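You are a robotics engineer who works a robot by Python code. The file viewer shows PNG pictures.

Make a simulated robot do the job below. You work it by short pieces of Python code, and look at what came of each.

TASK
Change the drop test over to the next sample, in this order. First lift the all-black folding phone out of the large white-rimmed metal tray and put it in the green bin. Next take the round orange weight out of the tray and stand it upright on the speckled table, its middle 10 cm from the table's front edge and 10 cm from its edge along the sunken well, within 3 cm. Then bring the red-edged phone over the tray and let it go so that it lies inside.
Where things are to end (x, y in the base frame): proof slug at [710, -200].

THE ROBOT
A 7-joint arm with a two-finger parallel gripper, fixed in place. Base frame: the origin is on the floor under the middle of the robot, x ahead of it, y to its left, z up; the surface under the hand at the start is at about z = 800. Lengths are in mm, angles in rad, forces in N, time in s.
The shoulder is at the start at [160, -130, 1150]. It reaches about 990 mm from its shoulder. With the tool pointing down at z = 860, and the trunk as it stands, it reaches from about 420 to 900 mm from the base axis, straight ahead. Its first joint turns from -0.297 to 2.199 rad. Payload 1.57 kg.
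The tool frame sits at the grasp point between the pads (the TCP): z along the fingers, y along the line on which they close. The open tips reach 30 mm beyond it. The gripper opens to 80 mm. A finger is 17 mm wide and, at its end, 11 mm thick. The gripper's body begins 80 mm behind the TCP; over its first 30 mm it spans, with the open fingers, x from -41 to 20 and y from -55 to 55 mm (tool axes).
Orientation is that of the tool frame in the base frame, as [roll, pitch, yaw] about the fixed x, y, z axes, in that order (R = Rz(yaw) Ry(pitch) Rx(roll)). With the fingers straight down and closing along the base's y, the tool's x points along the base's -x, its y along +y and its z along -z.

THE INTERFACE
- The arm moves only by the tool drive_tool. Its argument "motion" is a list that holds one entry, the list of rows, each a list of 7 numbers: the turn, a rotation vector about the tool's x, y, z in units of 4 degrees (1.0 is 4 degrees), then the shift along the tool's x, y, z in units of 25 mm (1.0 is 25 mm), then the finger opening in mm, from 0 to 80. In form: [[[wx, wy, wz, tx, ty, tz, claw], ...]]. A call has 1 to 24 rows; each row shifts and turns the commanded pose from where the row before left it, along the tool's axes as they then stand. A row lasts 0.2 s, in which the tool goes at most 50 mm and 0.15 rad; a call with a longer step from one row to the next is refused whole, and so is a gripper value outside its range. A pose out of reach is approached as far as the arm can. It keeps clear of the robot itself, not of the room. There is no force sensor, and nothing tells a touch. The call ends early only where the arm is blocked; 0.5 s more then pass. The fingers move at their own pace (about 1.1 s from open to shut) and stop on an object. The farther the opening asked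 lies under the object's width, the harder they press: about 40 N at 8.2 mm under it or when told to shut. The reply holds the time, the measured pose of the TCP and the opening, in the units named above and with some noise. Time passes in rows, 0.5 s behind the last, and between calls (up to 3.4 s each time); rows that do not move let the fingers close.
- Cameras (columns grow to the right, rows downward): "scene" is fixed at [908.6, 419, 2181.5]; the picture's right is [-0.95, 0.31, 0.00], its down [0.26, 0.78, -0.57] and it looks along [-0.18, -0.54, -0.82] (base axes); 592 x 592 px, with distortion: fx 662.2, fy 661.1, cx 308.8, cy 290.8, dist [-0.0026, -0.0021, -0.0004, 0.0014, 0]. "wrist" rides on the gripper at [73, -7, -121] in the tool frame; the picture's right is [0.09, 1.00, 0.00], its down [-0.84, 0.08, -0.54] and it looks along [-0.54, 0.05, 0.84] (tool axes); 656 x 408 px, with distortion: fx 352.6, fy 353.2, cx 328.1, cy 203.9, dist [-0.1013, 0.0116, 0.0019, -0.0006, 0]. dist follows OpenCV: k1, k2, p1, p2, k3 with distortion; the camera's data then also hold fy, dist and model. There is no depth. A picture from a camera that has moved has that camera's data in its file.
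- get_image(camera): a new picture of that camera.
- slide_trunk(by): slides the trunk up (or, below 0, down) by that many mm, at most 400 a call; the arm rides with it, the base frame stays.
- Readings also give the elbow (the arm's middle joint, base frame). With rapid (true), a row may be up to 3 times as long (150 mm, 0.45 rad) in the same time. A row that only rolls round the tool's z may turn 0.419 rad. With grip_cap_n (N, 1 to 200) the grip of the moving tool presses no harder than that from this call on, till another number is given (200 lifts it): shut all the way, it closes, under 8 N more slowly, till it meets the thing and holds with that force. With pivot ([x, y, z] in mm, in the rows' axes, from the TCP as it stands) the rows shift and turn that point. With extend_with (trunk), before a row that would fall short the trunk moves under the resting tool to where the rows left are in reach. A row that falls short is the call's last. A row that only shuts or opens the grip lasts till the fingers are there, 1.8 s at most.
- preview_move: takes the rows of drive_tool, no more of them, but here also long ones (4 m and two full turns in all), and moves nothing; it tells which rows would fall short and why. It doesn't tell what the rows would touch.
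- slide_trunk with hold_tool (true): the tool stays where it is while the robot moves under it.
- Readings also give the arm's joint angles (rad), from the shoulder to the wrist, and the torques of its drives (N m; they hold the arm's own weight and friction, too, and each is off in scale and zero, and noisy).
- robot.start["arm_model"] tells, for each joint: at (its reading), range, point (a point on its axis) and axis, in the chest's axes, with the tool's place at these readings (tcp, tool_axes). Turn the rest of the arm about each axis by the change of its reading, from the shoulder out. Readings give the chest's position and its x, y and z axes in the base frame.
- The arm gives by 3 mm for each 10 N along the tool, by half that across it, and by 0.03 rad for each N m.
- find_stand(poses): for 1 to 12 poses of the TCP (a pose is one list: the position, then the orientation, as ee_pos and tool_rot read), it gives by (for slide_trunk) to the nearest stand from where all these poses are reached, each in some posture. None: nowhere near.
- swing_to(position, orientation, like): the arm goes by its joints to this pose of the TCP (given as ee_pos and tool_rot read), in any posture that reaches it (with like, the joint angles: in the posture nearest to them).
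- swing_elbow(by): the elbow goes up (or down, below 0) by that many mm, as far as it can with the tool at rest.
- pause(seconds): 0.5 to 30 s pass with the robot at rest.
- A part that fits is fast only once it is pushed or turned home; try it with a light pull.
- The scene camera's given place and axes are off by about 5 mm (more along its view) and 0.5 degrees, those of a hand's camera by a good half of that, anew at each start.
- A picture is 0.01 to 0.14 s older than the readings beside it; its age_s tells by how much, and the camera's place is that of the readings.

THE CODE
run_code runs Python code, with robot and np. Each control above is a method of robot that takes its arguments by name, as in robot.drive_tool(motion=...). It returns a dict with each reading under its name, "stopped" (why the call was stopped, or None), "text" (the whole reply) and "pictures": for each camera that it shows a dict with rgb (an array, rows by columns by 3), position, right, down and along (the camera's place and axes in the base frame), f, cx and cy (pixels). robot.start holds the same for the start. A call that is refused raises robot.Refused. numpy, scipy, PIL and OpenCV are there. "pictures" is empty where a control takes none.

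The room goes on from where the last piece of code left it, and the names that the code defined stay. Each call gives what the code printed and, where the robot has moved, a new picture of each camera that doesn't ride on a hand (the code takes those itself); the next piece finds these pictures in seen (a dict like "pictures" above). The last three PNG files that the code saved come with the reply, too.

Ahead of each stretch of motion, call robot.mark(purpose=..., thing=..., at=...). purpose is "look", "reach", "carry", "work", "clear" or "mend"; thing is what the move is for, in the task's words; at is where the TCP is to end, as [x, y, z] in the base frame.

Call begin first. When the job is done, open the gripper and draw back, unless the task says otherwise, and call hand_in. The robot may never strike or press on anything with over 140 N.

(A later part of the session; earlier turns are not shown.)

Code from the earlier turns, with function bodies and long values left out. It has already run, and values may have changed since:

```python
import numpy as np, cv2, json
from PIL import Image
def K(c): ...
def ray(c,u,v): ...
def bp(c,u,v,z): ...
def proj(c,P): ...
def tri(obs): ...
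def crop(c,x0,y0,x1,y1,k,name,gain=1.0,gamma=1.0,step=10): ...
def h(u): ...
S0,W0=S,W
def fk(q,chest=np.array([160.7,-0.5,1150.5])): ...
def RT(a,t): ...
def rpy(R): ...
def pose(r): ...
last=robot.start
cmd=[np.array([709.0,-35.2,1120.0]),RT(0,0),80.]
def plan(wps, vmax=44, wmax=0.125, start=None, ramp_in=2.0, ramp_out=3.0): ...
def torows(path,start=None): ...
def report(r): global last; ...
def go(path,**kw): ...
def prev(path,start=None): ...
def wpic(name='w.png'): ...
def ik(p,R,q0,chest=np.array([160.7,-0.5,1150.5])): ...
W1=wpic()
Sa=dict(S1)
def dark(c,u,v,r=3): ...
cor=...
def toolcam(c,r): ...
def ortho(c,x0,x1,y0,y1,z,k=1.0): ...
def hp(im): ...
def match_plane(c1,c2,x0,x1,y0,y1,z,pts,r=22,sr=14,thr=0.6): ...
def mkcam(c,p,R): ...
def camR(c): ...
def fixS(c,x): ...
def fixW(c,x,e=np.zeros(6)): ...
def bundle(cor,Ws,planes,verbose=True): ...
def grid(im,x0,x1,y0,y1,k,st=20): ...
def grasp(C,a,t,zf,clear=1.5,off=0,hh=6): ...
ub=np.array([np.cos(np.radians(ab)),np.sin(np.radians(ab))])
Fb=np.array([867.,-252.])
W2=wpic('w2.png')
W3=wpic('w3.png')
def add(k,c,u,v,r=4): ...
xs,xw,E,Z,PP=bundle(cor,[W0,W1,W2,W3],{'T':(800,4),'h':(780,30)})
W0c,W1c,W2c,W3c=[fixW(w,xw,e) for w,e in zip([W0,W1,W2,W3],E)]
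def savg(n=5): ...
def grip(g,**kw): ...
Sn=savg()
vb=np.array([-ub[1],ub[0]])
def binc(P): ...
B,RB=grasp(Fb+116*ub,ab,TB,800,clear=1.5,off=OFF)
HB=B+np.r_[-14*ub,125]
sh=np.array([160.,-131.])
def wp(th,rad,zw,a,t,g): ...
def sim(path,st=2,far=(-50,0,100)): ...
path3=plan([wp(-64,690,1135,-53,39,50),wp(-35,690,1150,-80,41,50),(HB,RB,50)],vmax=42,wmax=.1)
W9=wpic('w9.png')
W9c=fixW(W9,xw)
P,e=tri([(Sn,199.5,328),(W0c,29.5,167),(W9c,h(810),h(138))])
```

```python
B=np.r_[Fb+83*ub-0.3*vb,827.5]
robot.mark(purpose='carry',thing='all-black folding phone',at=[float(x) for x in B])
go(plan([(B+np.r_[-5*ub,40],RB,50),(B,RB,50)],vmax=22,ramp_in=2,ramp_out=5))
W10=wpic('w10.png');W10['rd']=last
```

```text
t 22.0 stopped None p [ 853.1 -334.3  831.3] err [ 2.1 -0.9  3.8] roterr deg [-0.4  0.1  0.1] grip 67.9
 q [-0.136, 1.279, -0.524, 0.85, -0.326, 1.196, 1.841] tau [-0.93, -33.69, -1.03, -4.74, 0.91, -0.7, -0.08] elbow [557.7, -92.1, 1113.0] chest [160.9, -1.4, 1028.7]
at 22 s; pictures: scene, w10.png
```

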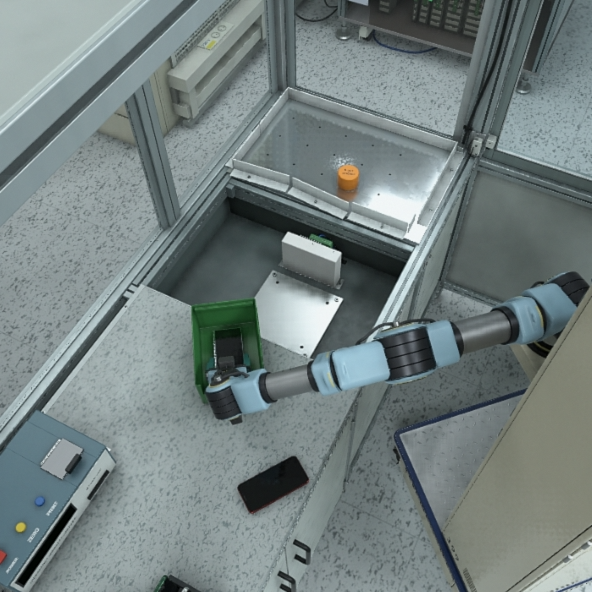

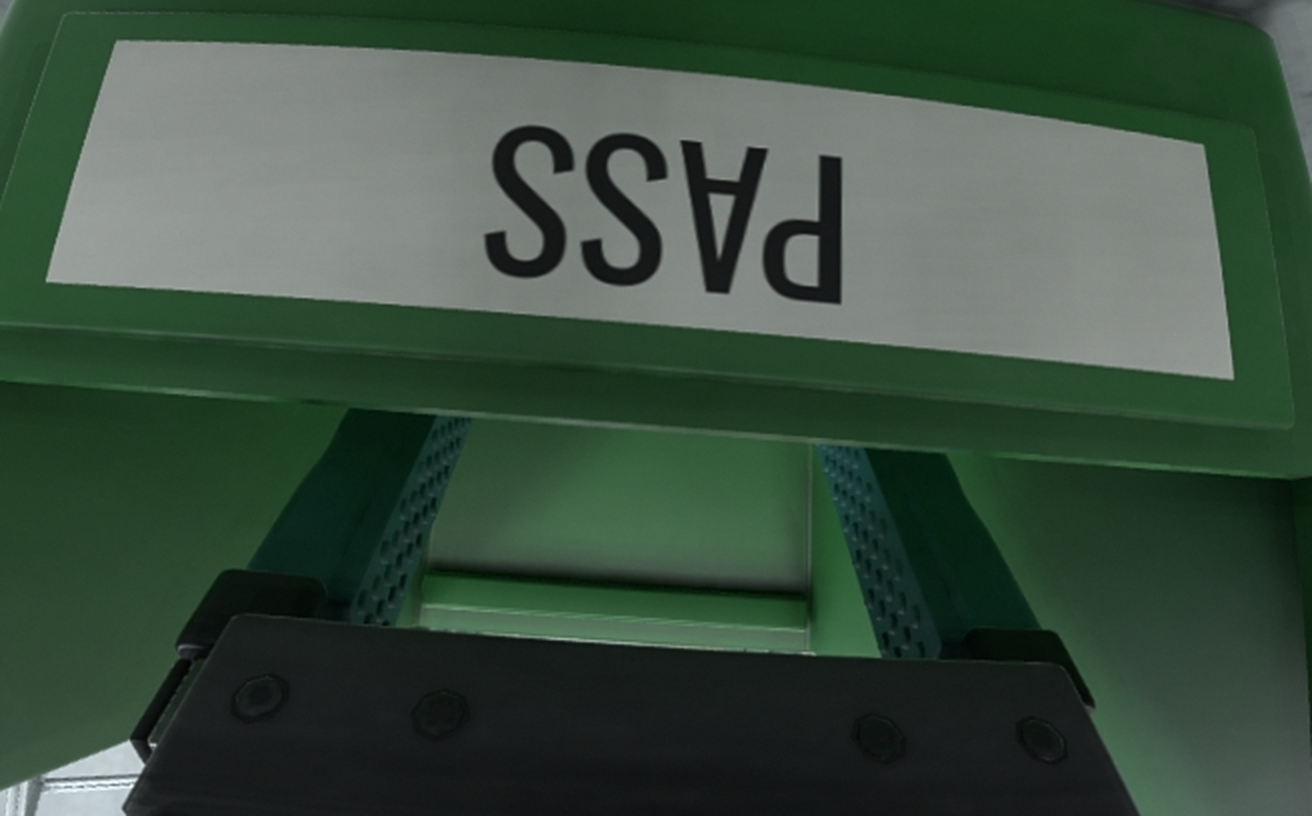

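```python
print('slug',tri([(Sn,348,172),(W1c,219.5,28.5)]))
SL=np.array([382.,-817.5]);RS=RT(-70,0)
B2=B+[0.8,0,3.3];UP=B2+np.r_[-6*ub,112]
robot.mark(purpose='clear',thing='all-black folding phone',at=[float(x) for x in UP])
go([(B2,RB,78.),(B2,RB,78.)])
print(last['grip_width'])
if last['grip_width']>75:
    go(plan([(UP,RB,78)],vmax=30,ramp_in=2.5,ramp_out=1.5))
    W11=wpic('w11.png');W11['rd']=last
    PS=np.r_[SL,905]
    path4=plan([((770,-480,975),RT(-93,34),80),((520,-735,955),RT(-76,8),80),(PS,RS,80)],vmax=44,wmax=.12)
    prev(path4);sim(path4,far=(0,0,30))
```

```text
slug (array([ 382. , -818.1,  829.6]), [1.0, 1.0])
t 22.7 stopped None p [ 851.8 -333.   831.2] err [-0.   0.4  0.4] roterr deg [-0.2  0.2  0.1] grip 77.7
 q [-0.133, 1.279, -0.52, 0.846, -0.323, 1.196, 1.838] tau [-0.11, -41.61, -2.47, -5.71, -0.13, -0.14, -0.13] elbow [552.2, -97.6, 1114.3] chest [160.1, 1.5, 1027.0]
77.7
t 24.9 stopped None p [ 854.  -330.3  941.5] err [ 1.1 -2.7 -1.3] roterr deg [0.  0.1 0.1] grip 77.7
 q [-0.138, 1.138, -0.538, 0.82, -0.328, 1.319, 1.73] tau [-0.22, -43.55, -3.26, -7.25, -0.64, 0.01, -0.15] elbow [539.2, -97.6, 1167.8] chest [160.2, 1.5, 1027.0]
19 rows: every row is in reach
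0 [ 848.7 -337.2  945.6] [-0.13, 1.11, -0.54, 0.86, -0.33, 1.29, 1.72] e 0.0 dq 0.04 far [ 844.9 -358.2  924.5] n 303
2 [ 816.9 -402.7  963.7] [-0.05, 0.97, -0.51, 1.06, -0.32, 1.11, 1.59] e 0.0 dq 0.1 far [ 814.6 -422.   940.9] n 326
4 [ 773.3 -475.2  974.9] [0.1, 0.85, -0.45, 1.2, -0.29, 0.96, 1.4] e 0.0 dq 0.1 far [ 772.3 -492.2  950.2] n 344
6 [ 721.6 -543.4  973.8] [0.3, 0.78, -0.35, 1.28, -0.22, 0.87, 1.15] e 0.0 dq 0.13 far [ 721.7 -557.4  947.4] n 353
8 [ 664.6 -607.   970.4] [0.53, 0.74, -0.24, 1.29, -0.14, 0.86, 0.87] e 0.0 dq 0.14 far [ 665.5 -617.9  942.5] n 355
10 [ 603.3 -666.4  964.9] [0.75, 0.76, -0.14, 1.23, -0.06, 0.93, 0.59] e 0.0 dq 0.14 far [ 604.5 -674.1  935.9] n 350
12 [ 538.1 -721.2  957.4] [0.95, 0.82, -0.07, 1.12, -0.0, 1.04, 0.35] e 0.0 dq 0.11 far [ 539.2 -725.9  927.8] n 339
14 [ 469.5 -769.4  941.9] [1.1, 0.91, -0.04, 0.98, 0.02, 1.17, 0.16] e 0.0 dq 0.09 far [ 470.2 -771.7  912. ] n 321
16 [ 405.5 -805.7  915.4] [1.21, 1.01, -0.02, 0.85, 0.02, 1.26, 0.01] e 0.0 dq 0.07 far [ 405.7 -806.3  885.4] n 299
18 [ 382.  -817.5  905. ] [1.25, 1.06, -0.02, 0.8, 0.02, 1.29, -0.04] e 0.0 dq 0.01 far [ 382.  -817.5  875. ] n 289
at 25 s; pictures: scene, w11.png
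```

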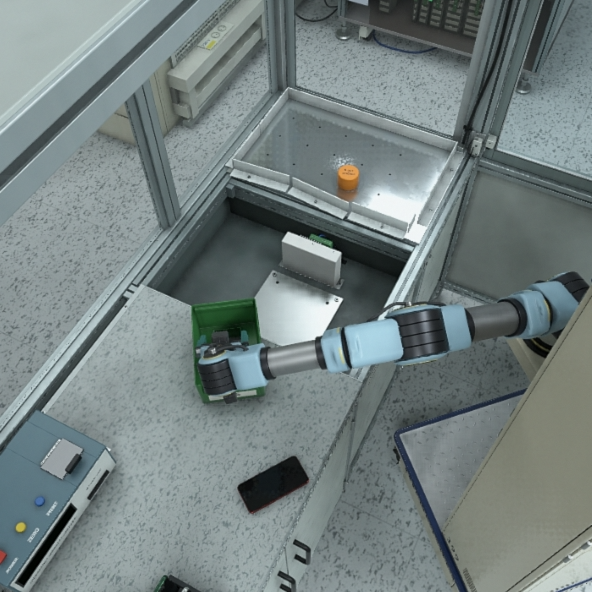

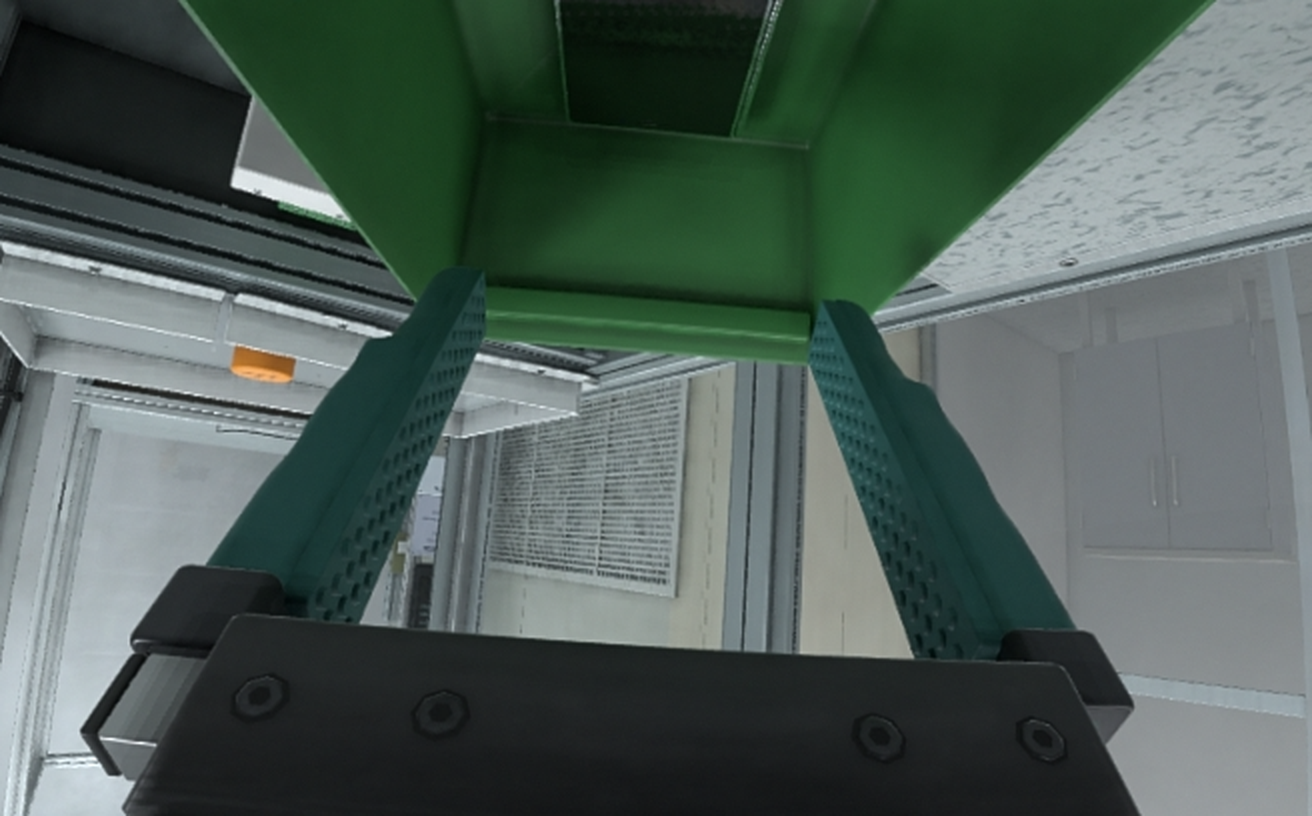

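```python
robot.mark(purpose='reach',thing='round orange weight',at=[float(x) for x in PS])
go(path4)
W12=wpic('w12.png');W12['rd']=last;W12c=fixW(W12,xw)
box=(320,450,-880,-750)
Image.fromarray(np.hstack([grid(ortho(c,*box,830.5,4),*box,4,10) for c in(W12c,W1c)])).save('a.png')
```

```text
t 29.8 stopped None p [ 383.2 -819.2  903.8] err [ 1.2 -1.7 -1.2] roterr deg [ 0.1 -0.2 -0.2] grip 77.7
 q [1.258, 1.056, -0.003, 0.806, 0.007, 1.279, -0.035] tau [-0.72, -42.92, 0.31, -8.32, 0.12, -0.09, -0.09] elbow [273.3, -482.0, 1198.7] chest [160.1, -1.4, 1030.8]
at 30 s; pictures: scene, w12.png, a.png
```

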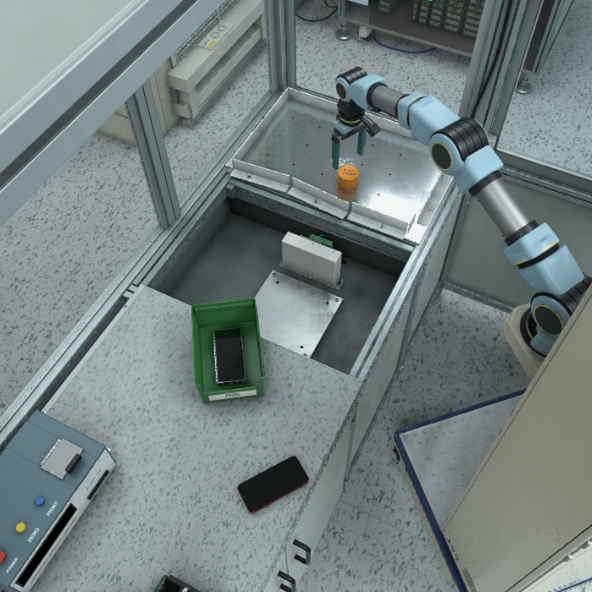

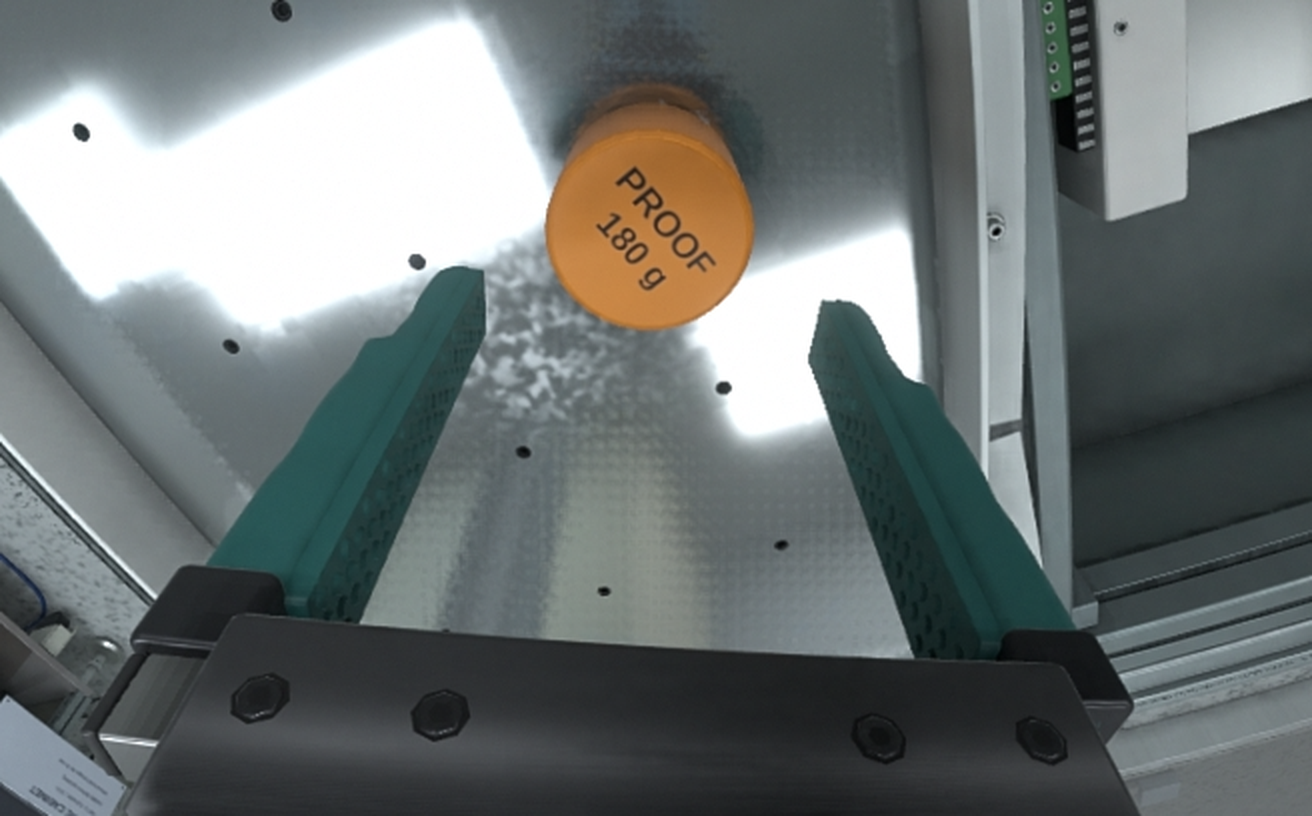

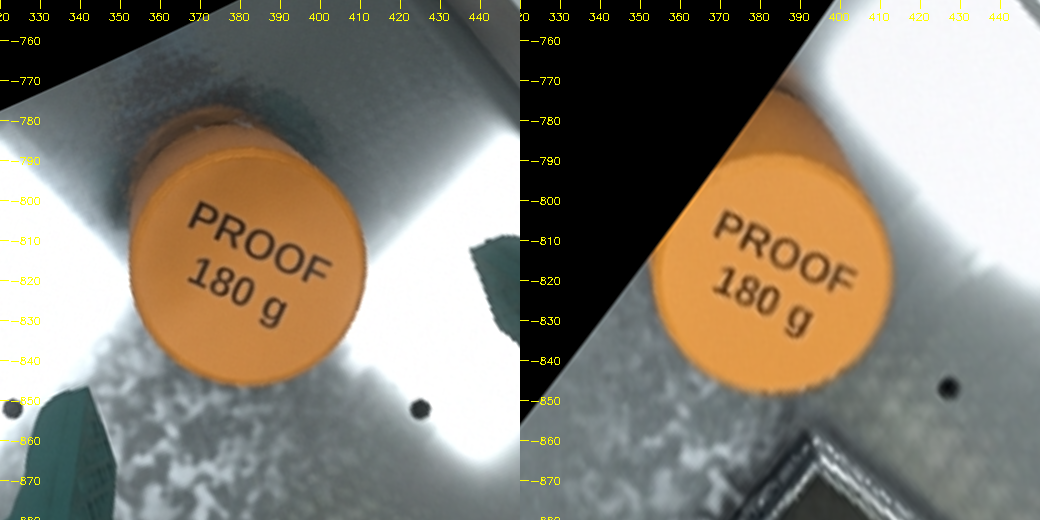

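```python
def sync():
    p,R=pose(last);cmd[0]=p;cmd[1]=R
sync()
GS=np.array([382.,-816.7,826.])
robot.mark(purpose='reach',thing='round orange weight',at=[float(x) for x in GS])
go(plan([(GS,RS,80)],vmax=24,ramp_in=1.5,ramp_out=3))
W13=wpic('w13.png');W13['rd']=last;W13c=fixW(W13,xw)
Image.fromarray(grid(ortho(W13c,*box,830,4),*box,4,10)).save('a.png')
```

```text
t 31.4 stopped None p [ 381.9 -815.9  827.1] err [-0.1  0.8  1.1] roterr deg [0.2 0.2 0.3] grip 77.7
 q [1.255, 1.131, -0.007, 0.873, 0.003, 1.143, -0.042] tau [-0.38, -44.11, 0.55, -7.83, 0.16, -0.11, -0.15] elbow [280.3, -493.4, 1166.7] chest [160.1, -1.4, 1030.8]
at 31 s; pictures: scene, w13.png, a.png
```

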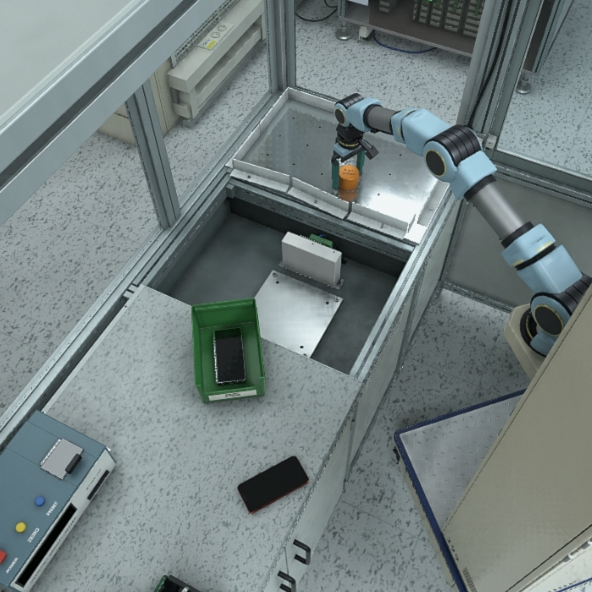

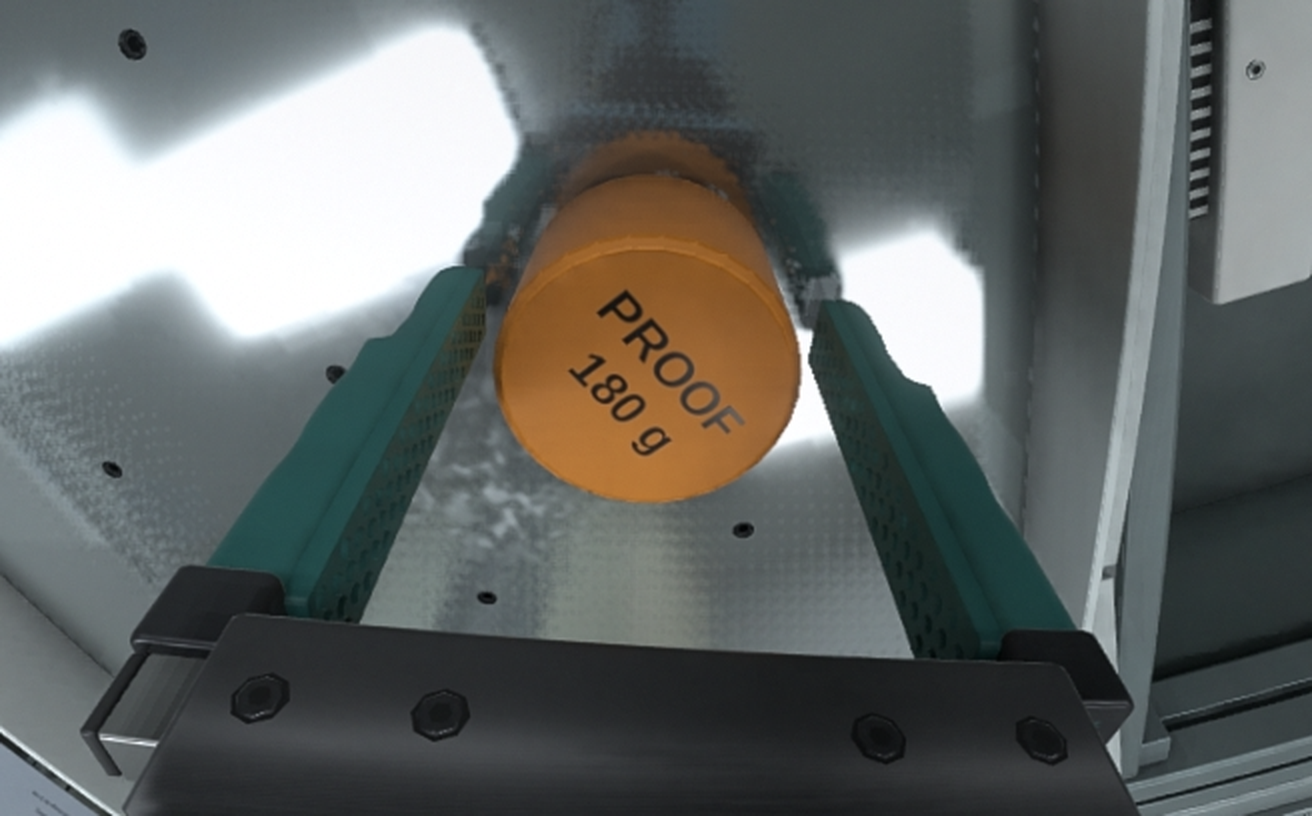

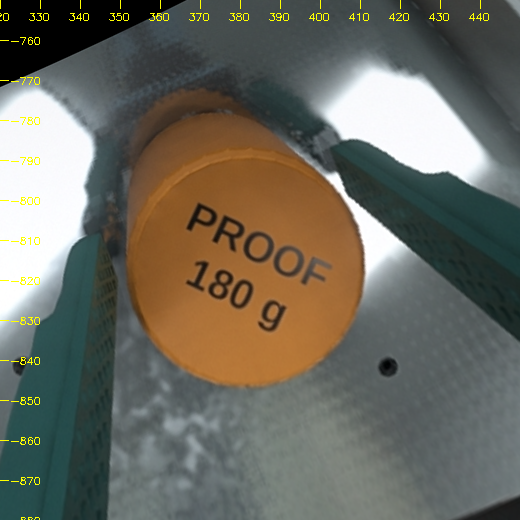

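```python
r=grip(45);ZG=last['ee_pos'][2]
Sn2=savg()
box=(520,900,-420,0)
im=grid(ortho(Sn2,*box,797,2.5),*box,2.5,20);cv2.circle(im,(int((710-520)*2.5),int(200*2.5)),75,(255,128,0),1)
im2=grid(ortho(W0c,*box,797,2.5),*box,2.5,20);cv2.circle(im2,(int((710-520)*2.5),int(200*2.5)),75,(255,128,0),1)
Image.fromarray(np.hstack([im,im2[:,150:]])).save('a.png')
RP=RT(-12,0);HP=np.array([710.,-200.,885.])
path5=plan([(GS+[2,4,50],RS,45),((455,-690,925),RT(-60,0),45),((660,-320,925),RT(-23,0),45),(HP,RP,45)],vmax=42,wmax=.12,ramp_in=3)
prev(path5);sim(path5,far=(0,0,38))
```

```text
t 32.1 stopped None p [ 381.8 -816.1  827.3] err [-0.2  0.6  1.3] roterr deg [-0.3  0.4  0.4] grip 58.8
 q [1.251, 1.126, -0.01, 0.883, 0.002, 1.131, -0.04] tau [-1.04, -43.69, 0.66, -7.76, 0.3, -0.15, -0.09] elbow [281.9, -490.7, 1169.8] chest [160.0, -1.4, 1030.8]
22 rows: every row is in reach
0 [ 382.  -816.6  832.8] [1.25, 1.12, -0.01, 0.88, 0.01, 1.14, -0.04] e 0.0 dq 0.01 far [ 382.  -816.6  794.8] n 289
2 [ 386.6 -808.   885. ] [1.24, 1.04, -0.01, 0.91, 0.01, 1.2, -0.03] e 0.0 dq 0.06 far [ 386.6 -808.   847. ] n 286
4 [ 423.3 -744.9  916.8] [1.17, 0.86, 0.01, 1.17, -0.01, 1.11, -0.03] e 0.0 dq 0.13 far [ 423.3 -744.9  878.8] n 269
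6 [ 463.2 -675.6  925. ] [1.09, 0.73, 0.04, 1.39, -0.03, 1.02, -0.01] e 0.0 dq 0.1 far [ 463.2 -675.6  887. ] n 249
8 [ 503.7 -605.9  925. ] [0.99, 0.65, 0.08, 1.55, -0.06, 0.94, 0.01] e 0.0 dq 0.07 far [ 503.7 -605.9  887. ] n 230
10 [ 544.3 -536.3  925. ] [0.89, 0.59, 0.11, 1.66, -0.08, 0.89, 0.04] e 0.0 dq 0.05 far [ 544.3 -536.3  887. ] n 211
12 [ 584.2 -466.3  925. ] [0.78, 0.56, 0.16, 1.73, -0.11, 0.86, 0.08] e 0.0 dq 0.06 far [ 584.2 -466.3  887. ] n 191
14 [ 622.6 -395.5  925. ] [0.67, 0.55, 0.2, 1.76, -0.14, 0.85, 0.13] e 0.0 dq 0.06 far [ 622.6 -395.5  887. ] n 169
16 [ 658.4 -323.3  925. ] [0.54, 0.55, 0.24, 1.75, -0.17, 0.86, 0.18] e 0.0 dq 0.06 far [ 658.4 -323.3  887. ] n 145
18 [ 689.6 -251.7  907.8] [0.42, 0.6, 0.27, 1.73, -0.2, 0.84, 0.23] e 0.0 dq 0.06 far [ 689.6 -251.7  869.8] n 117
20 [ 707.8 -205.7  887.4] [0.33, 0.65, 0.28, 1.71, -0.23, 0.82, 0.27] e 0.0 dq 0.03 far [ 707.8 -205.7  849.4] n 99
21 [ 710. -200.  885.] [0.32, 0.66, 0.28, 1.7, -0.23, 0.81, 0.27] e 0.0 dq 0.01 far [ 710. -200.  847.] n 96
at 32 s; pictures: scene, a.png
```

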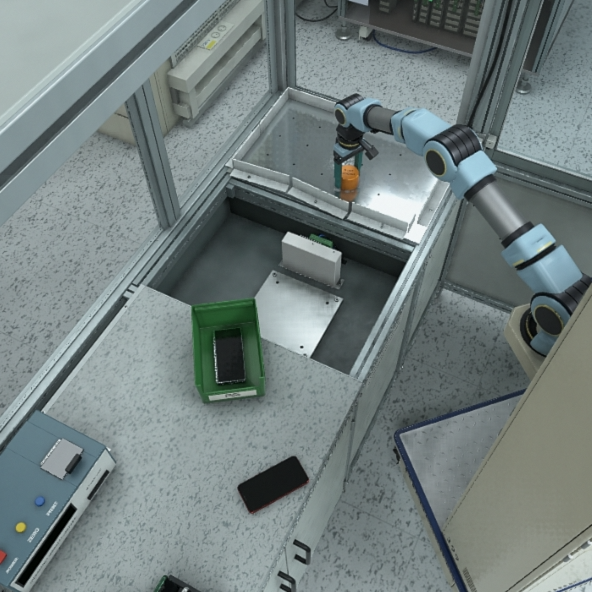

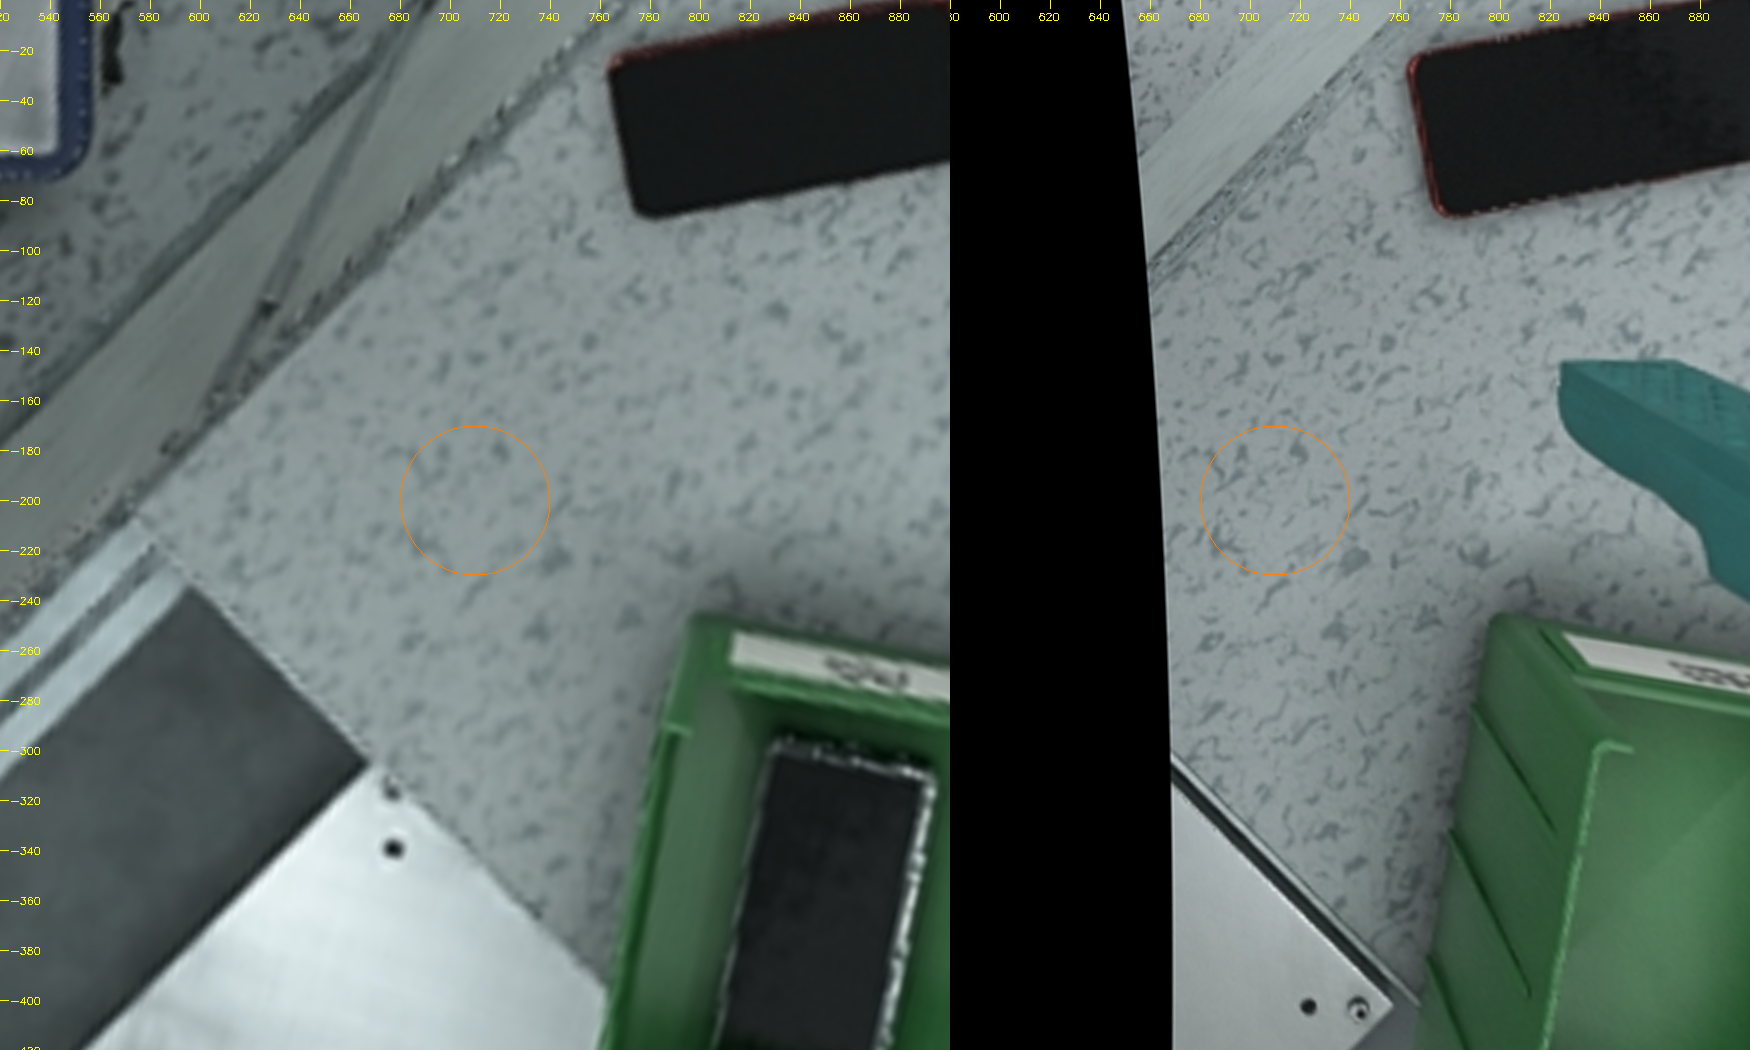

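```python
HP=np.array([711.,-202.5,880.])
path5=plan([(GS+[2,4,50],RS,45),((455,-690,920),RT(-60,0),45),((660,-320,915),RT(-23,0),45),(HP,RP,45)],vmax=42,wmax=.12,ramp_in=3)
robot.mark(purpose='carry',thing='round orange weight',at=[float(x) for x in HP])
go(path5)
W14=wpic('w14.png');W14['rd']=last;W14c=fixW(W14,xw)
box=(600,1000,-350,50)
Image.fromarray(np.hstack([grid(ortho(c,*box,797,1.6),*box,1.6,40) for c in(W14c,W0c)])).save('a.png')
```

```text
t 37.6 stopped None p [ 707.8 -201.7  880.7] err [-3.2  0.8  0.7] roterr deg [-0.1  0.4 -0.1] grip 58.8
 q [0.34, 0.66, 0.297, 1.71, -0.251, 0.813, 0.283] tau [-0.27, -33.8, 2.61, -7.2, 0.2, 0.01, -0.1] elbow [425.7, -211.8, 1324.0] chest [161.5, 0.7, 1029.0]
at 38 s; pictures: scene, w14.png, a.png
```

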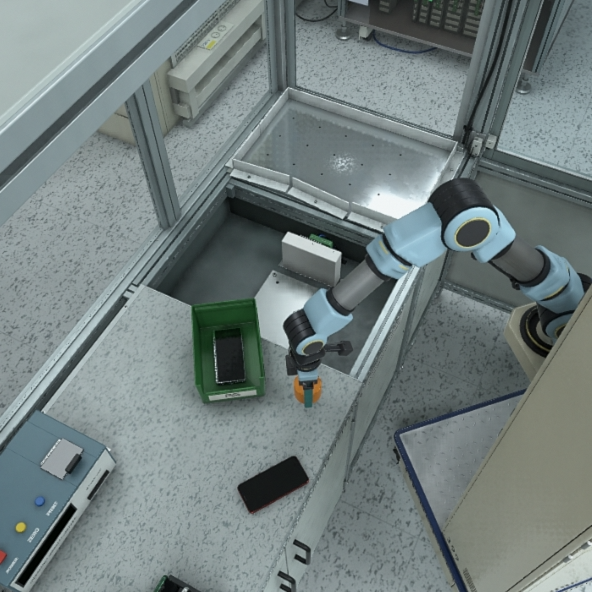

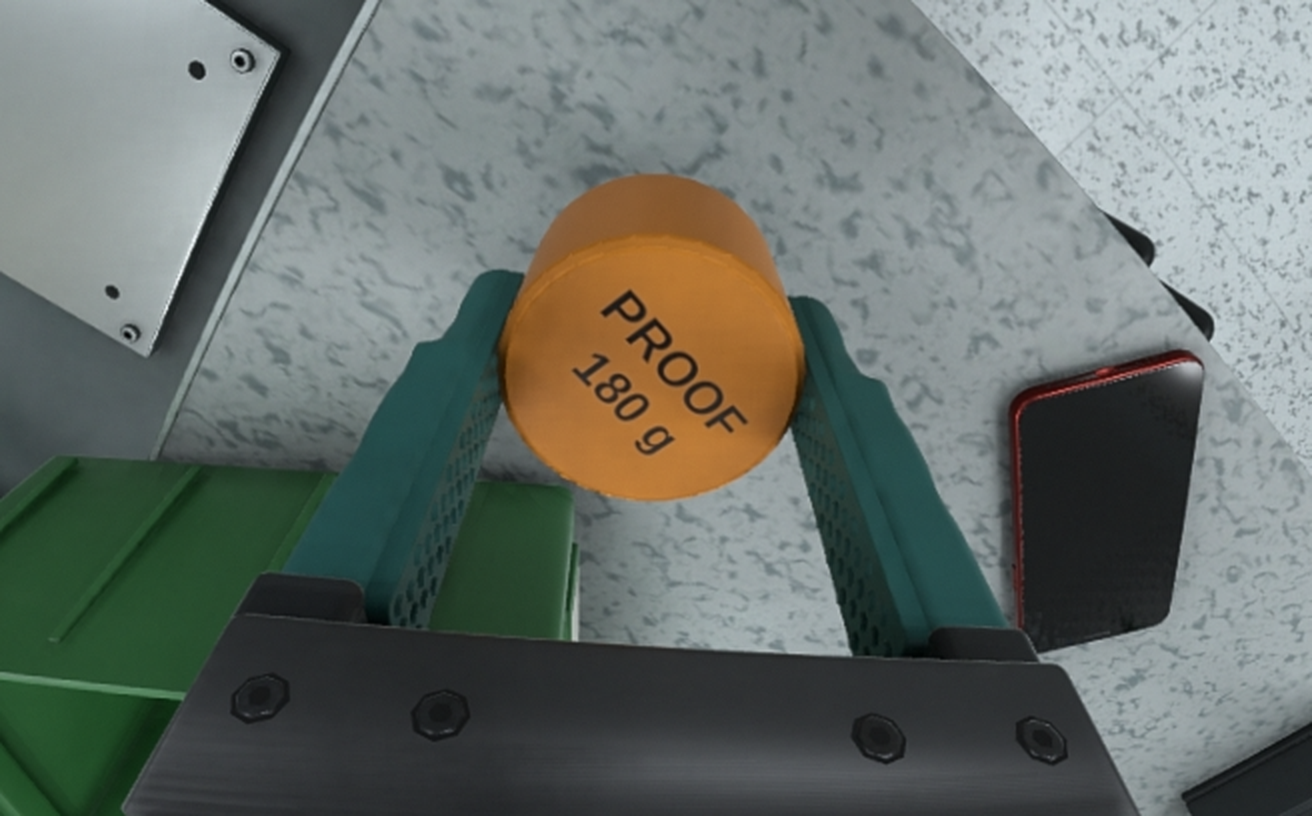

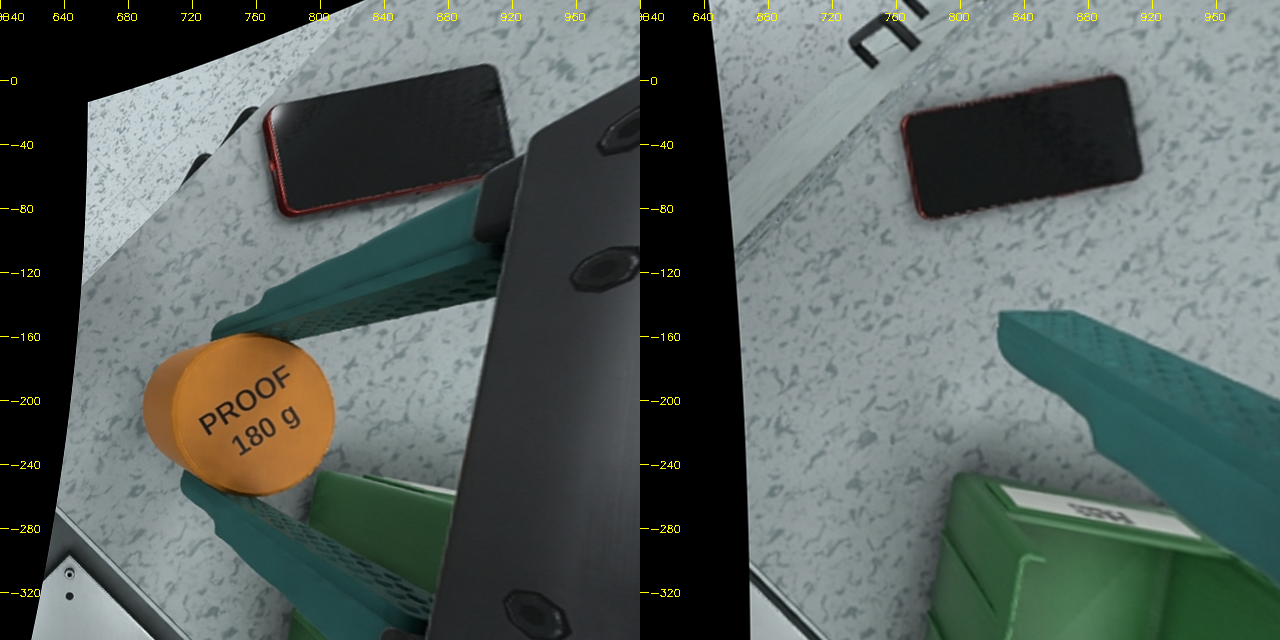

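```python
tp2=[(700,-130),(730,-110),(690,-160),(670,-230),(690,-280),(720,-300),(860,-190),(850,-215),(850,30),(900,40),(950,10),(760,-105),(665,-190)]
M2=match_plane(W14,Sa,580,1150,-400,200,800,tp2,r=16,sr=14,thr=0.7)
for m in M2: print(m[:3])
for i,m in enumerate(M2): cor['Tb%d'%i]=m[3]
M3=match_plane(W14,W0,580,1150,-400,200,800,tp2,r=16,sr=14,thr=0.7)
for m in M3: print(m[:3])
for i,m in enumerate(M3): cor['Tc%d'%i]=m[3]
add('p3',W14,h(112),h(292),5);add('p2',W14,h(197),h(69),6);add('p2',Sa,301.3,346.5,3)
W12c=fixW(W12,xw)
for k in ('h4','h7'):
    u,v=proj(W12c,PP[k])[0];add(k,W12,u,v,5)
xs,xw,E,Z,PP=bundle(cor,[W0,W1,W2,W3,W12,W14],{'T':(800,4),'h':(780,30)})
print(E[:,:3],np.degrees(E[:,3:]).round(2).tolist())
```

```text
((700, -130), array([5.6, 5.3]), np.float32(0.92938524))
((730, -110), array([5.9, 5.9]), np.float32(0.95416886))
((690, -160), array([5.7, 4.7]), np.float32(0.89512783))
((670, -230), array([5.5, 3.5]), np.float32(0.84776497))
((690, -280), array([6.1, 2.4]), np.float32(0.9231353))
((860, -190), array([8.8, 5.3]), np.float32(0.93980074))
((850, -215), array([8.9, 4.9]), np.float32(0.91763896))
((900, 40), array([7.9, 9.5]), np.float32(0.96220744))
((950, 10), array([9. , 9.3]), np.float32(0.9660539))
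((760, -105), array([6.4, 6.7]), np.float32(0.8761493))
((700, -130), array([-2. ,  1.7]), np.float32(0.9666858))
((730, -110), array([-1.9,  1.8]), np.float32(0.9750919))
((690, -160), array([-2.1,  1.5]), np.float32(0.88447684))
((900, 40), array([-1. ,  2.2]), np.float32(0.983676))
((950, 10), array([-0.9,  2. ]), np.float32(0.9721208))
((760, -105), array([-1.4,  2.5]), np.float32(0.9003751))
((665, -190), array([13.1, -7.9]), np.float32(0.75296444))
cost 121.30230635138066 n 318 max 39.166178221328046 scene [ 0.1 -2.8 -4. ] [-0.04, -0.02, -0.32] wrist [-1.6  2.1 -0.2] [0.04, -0.21, -0.15] fw 7.86727470292039 Z [796.6 788.9] +- [1.2 0.9]
[[-0.  -0.   0.3]
 [ 0.1  0.2 -0. ]
 [-0.1 -0.1 -0.2]
 [-0.2  0.2 -0.1]
 [ 0.3 -0.2  0.2]
 [-0.1  0.  -0.1]] [[-0.0, -0.12, 0.0], [0.03, -0.02, 0.06], [-0.0, 0.07, -0.02], [0.0, 0.02, 0.02], [-0.07, -0.09, 0.01], [-0.03, 0.12, -0.03]]
at 38 s; pictures: none, as the robot has not moved
```

```python
del cor['Tc6']
xs,xw,E,Z,PP=bundle(cor,[W0,W1,W2,W3,W12,W14],{'T':(800,4),'h':(780,30)})
ZTab=Z['T']
PL=np.array([712.5,-203.,ZTab+(ZG-788.8)-0.7]);print(PL)
robot.mark(purpose='carry',thing='round orange weight',at=[float(x) for x in PL])
go(plan([(PL,RP,45)],vmax=14,ramp_in=1.5,ramp_out=4))
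W15=wpic('w15.png');W15['rd']=last
```

```text
cost 10.982540865293181 n 313 max 1.1590584916028206 scene [-0.  -2.8 -3.9] [-0.04, -0.03, -0.32] wrist [-1.6  2.1 -0.1] [0.06, -0.23, -0.15] fw 7.866834830199157 Z [796.6 788.9] +- [1.2 0.9]
[ 712.5 -203.   834.4]
t 39.1 stopped None p [ 708.3 -200.3  837.3] err [-4.2  2.7  2.9] roterr deg [-0.3  0.2 -0.2] grip 58.8
 q [0.319, 0.728, 0.269, 1.728, -0.276, 0.726, 0.304] tau [-0.43, -27.72, 1.3, -5.75, 0.03, -0.69, -0.1] elbow [447.2, -212.8, 1303.9] chest [161.2, 0.8, 1029.3]
at 39 s; pictures: scene, w15.png
```

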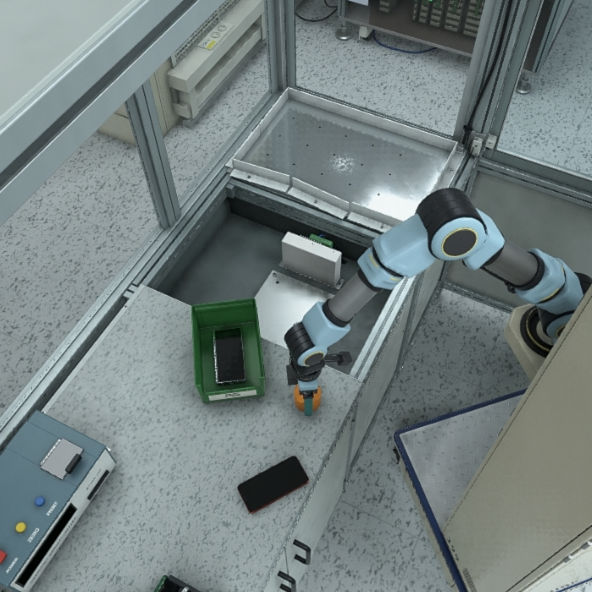

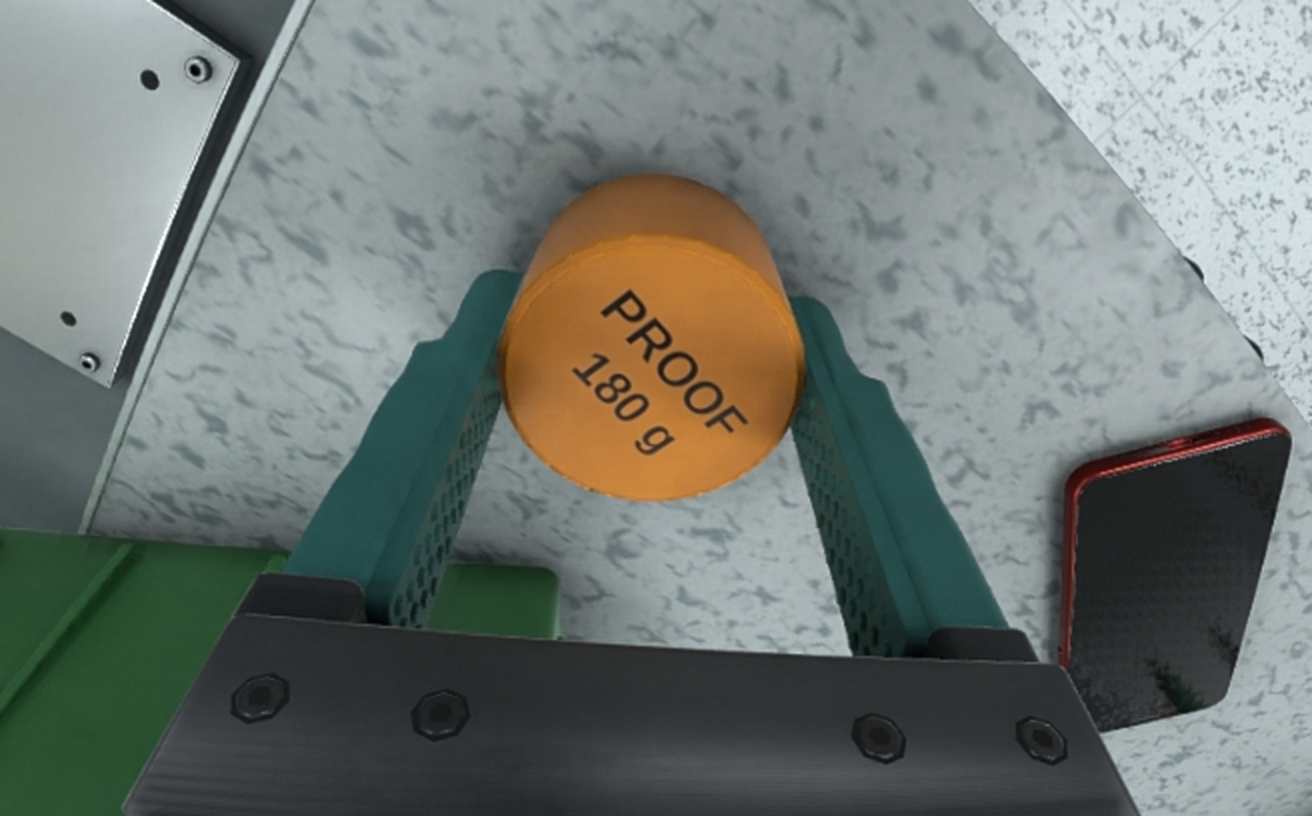

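```python
W0c=fixW(W0,xw,E[0]);W14c=fixW(W14,xw,E[5]);W15c=fixW(W15,xw);Sn3=savg()
box=(745,925,-105,25)
ims=[grid(ortho(c,*box,805.5,4),*box,4,10) for c in(W0c,W14c,W15c,Sn3)]
Image.fromarray(np.vstack([np.hstack(ims[:2]),np.hstack(ims[2:])])).save('a.png')
```

```text
at 39 s; pictures: a.png
```

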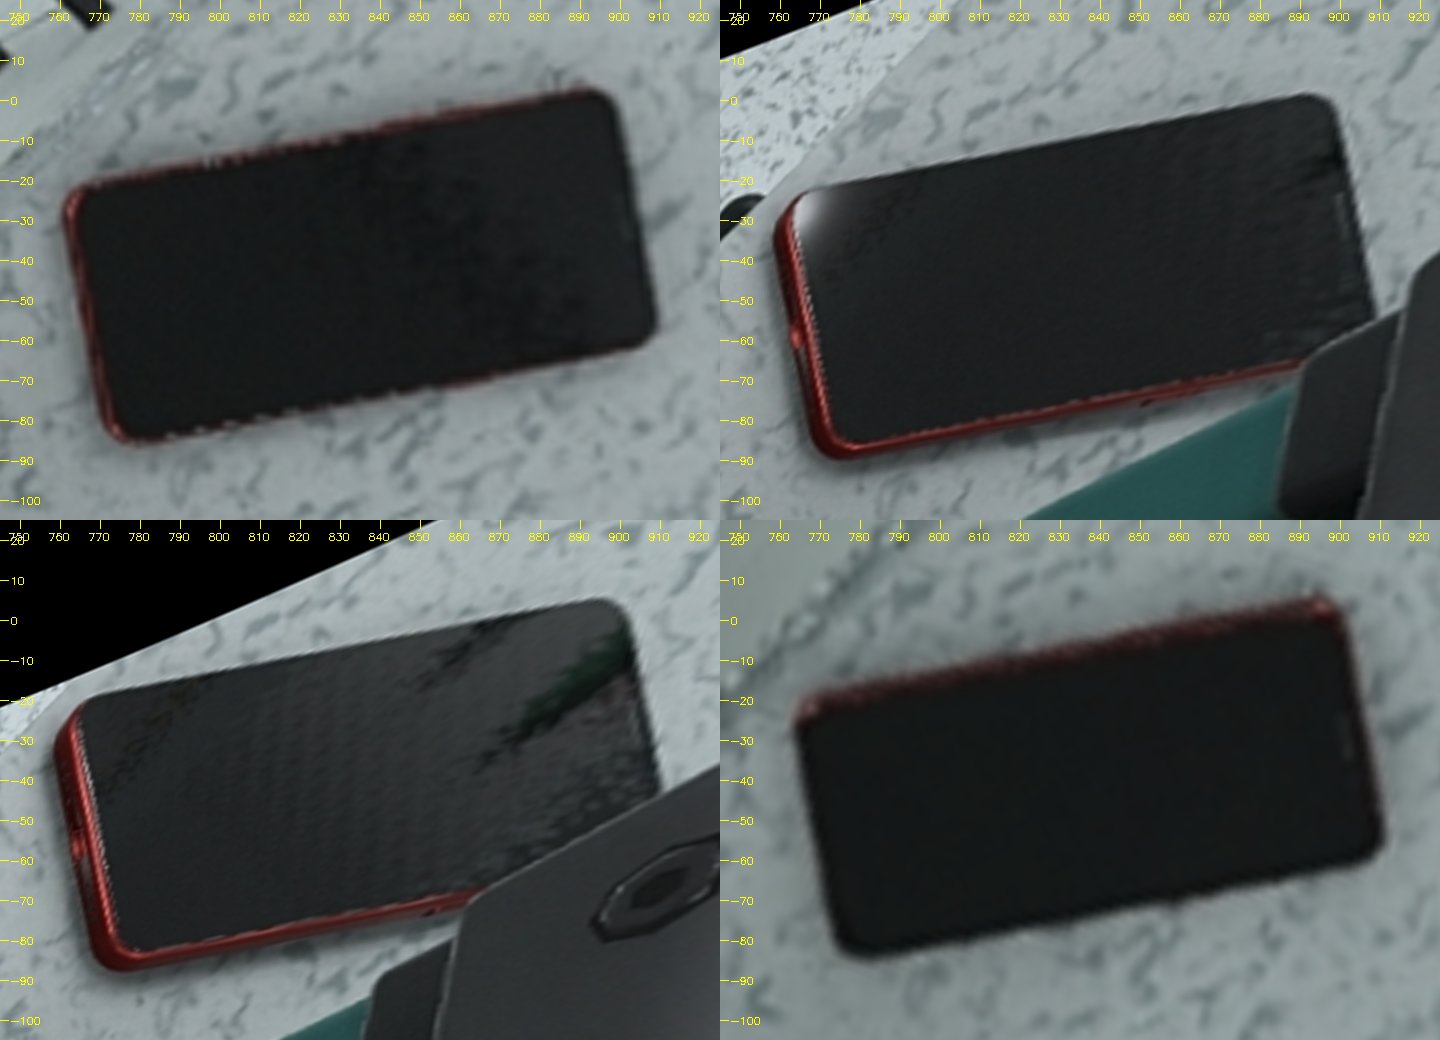

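```python
UP=np.array([711.,-202.,888.])
robot.mark(purpose='clear',thing='round orange weight',at=[float(x) for x in UP])
go([(PL+[-1,0.5,1.8],RP,80.),(PL+[-1,0.5,1.8],RP,80.)])
CR=np.array([836.,-41.]);aR=10.9;RR=RT(aR,0);PR=np.r_[CR+[1,0],878]
assert last['grip_width']>74
full=plan([(PL+[-1,0.5,38],RP,80),((735,-168,903),RT(-7,0),80),(PR,RR,80)],vmax=34,ramp_in=2,ramp_out=3)
for p,R,g in full: print(p)
prev(full)
```

```text
t 39.7 stopped None p [ 707.5 -200.4  834.4] err [-4.   2.1 -1.8] roterr deg [-0.4  0.3  0.5] grip 79.7
 q [0.316, 0.728, 0.269, 1.735, -0.281, 0.719, 0.302] tau [-0.41, -33.56, 2.35, -6.73, 0.27, 0.03, -0.17] elbow [444.2, -212.0, 1306.9] chest [161.5, 0.7, 1028.9]
[ 711.5 -202.5  843.9]
[ 711.5 -202.5  866.8]
[ 719.3 -190.8  891.7]
[ 735.  -168.1  903. ]
[ 752.9 -143.7  902.8]
[ 771.4 -119.8  901.4]
[790.2 -96.3 897.9]
[809.1 -73.5 891.9]
[824.7 -55.1 884.9]
[834.  -44.5 879.8]
[837. -41. 878.]
11 rows: every row is in reach
at 40 s; pictures: scene
```

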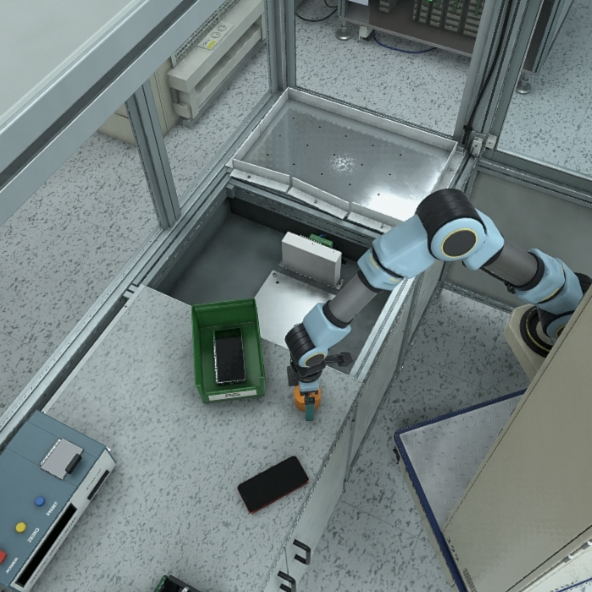

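```python
sync();p0=cmd[0].copy()
PR=np.r_[CR,876]
full=plan([(p0+[0,0,46],RP,80),((735,-165,903),RT(-7,0),80),(PR,RR,80)],vmax=34,ramp_in=2,ramp_out=3)
robot.mark(purpose='reach',thing='red-edged phone',at=[float(x) for x in PR])
go(full)
W16=wpic('w16.png');W16['rd']=last;W16c=fixW(W16,xw)
Image.fromarray(grid(ortho(W16c,*box,806,6),*box,6,10)).save('a.png')
```

```text
t 42.3 stopped None p [837.  -40.5 877.3] err [1.  0.5 1.3] roterr deg [ 0.2  0.1 -0.2] grip 79.7
 q [0.052, 0.969, 0.368, 1.117, -0.33, 1.114, 0.124] tau [0.18, -41.01, 2.86, -7.49, 0.17, -0.15, -0.12] elbow [513.3, -134.8, 1227.3] chest [161.6, 0.9, 1029.0]
at 42 s; pictures: scene, w16.png, a.png
```

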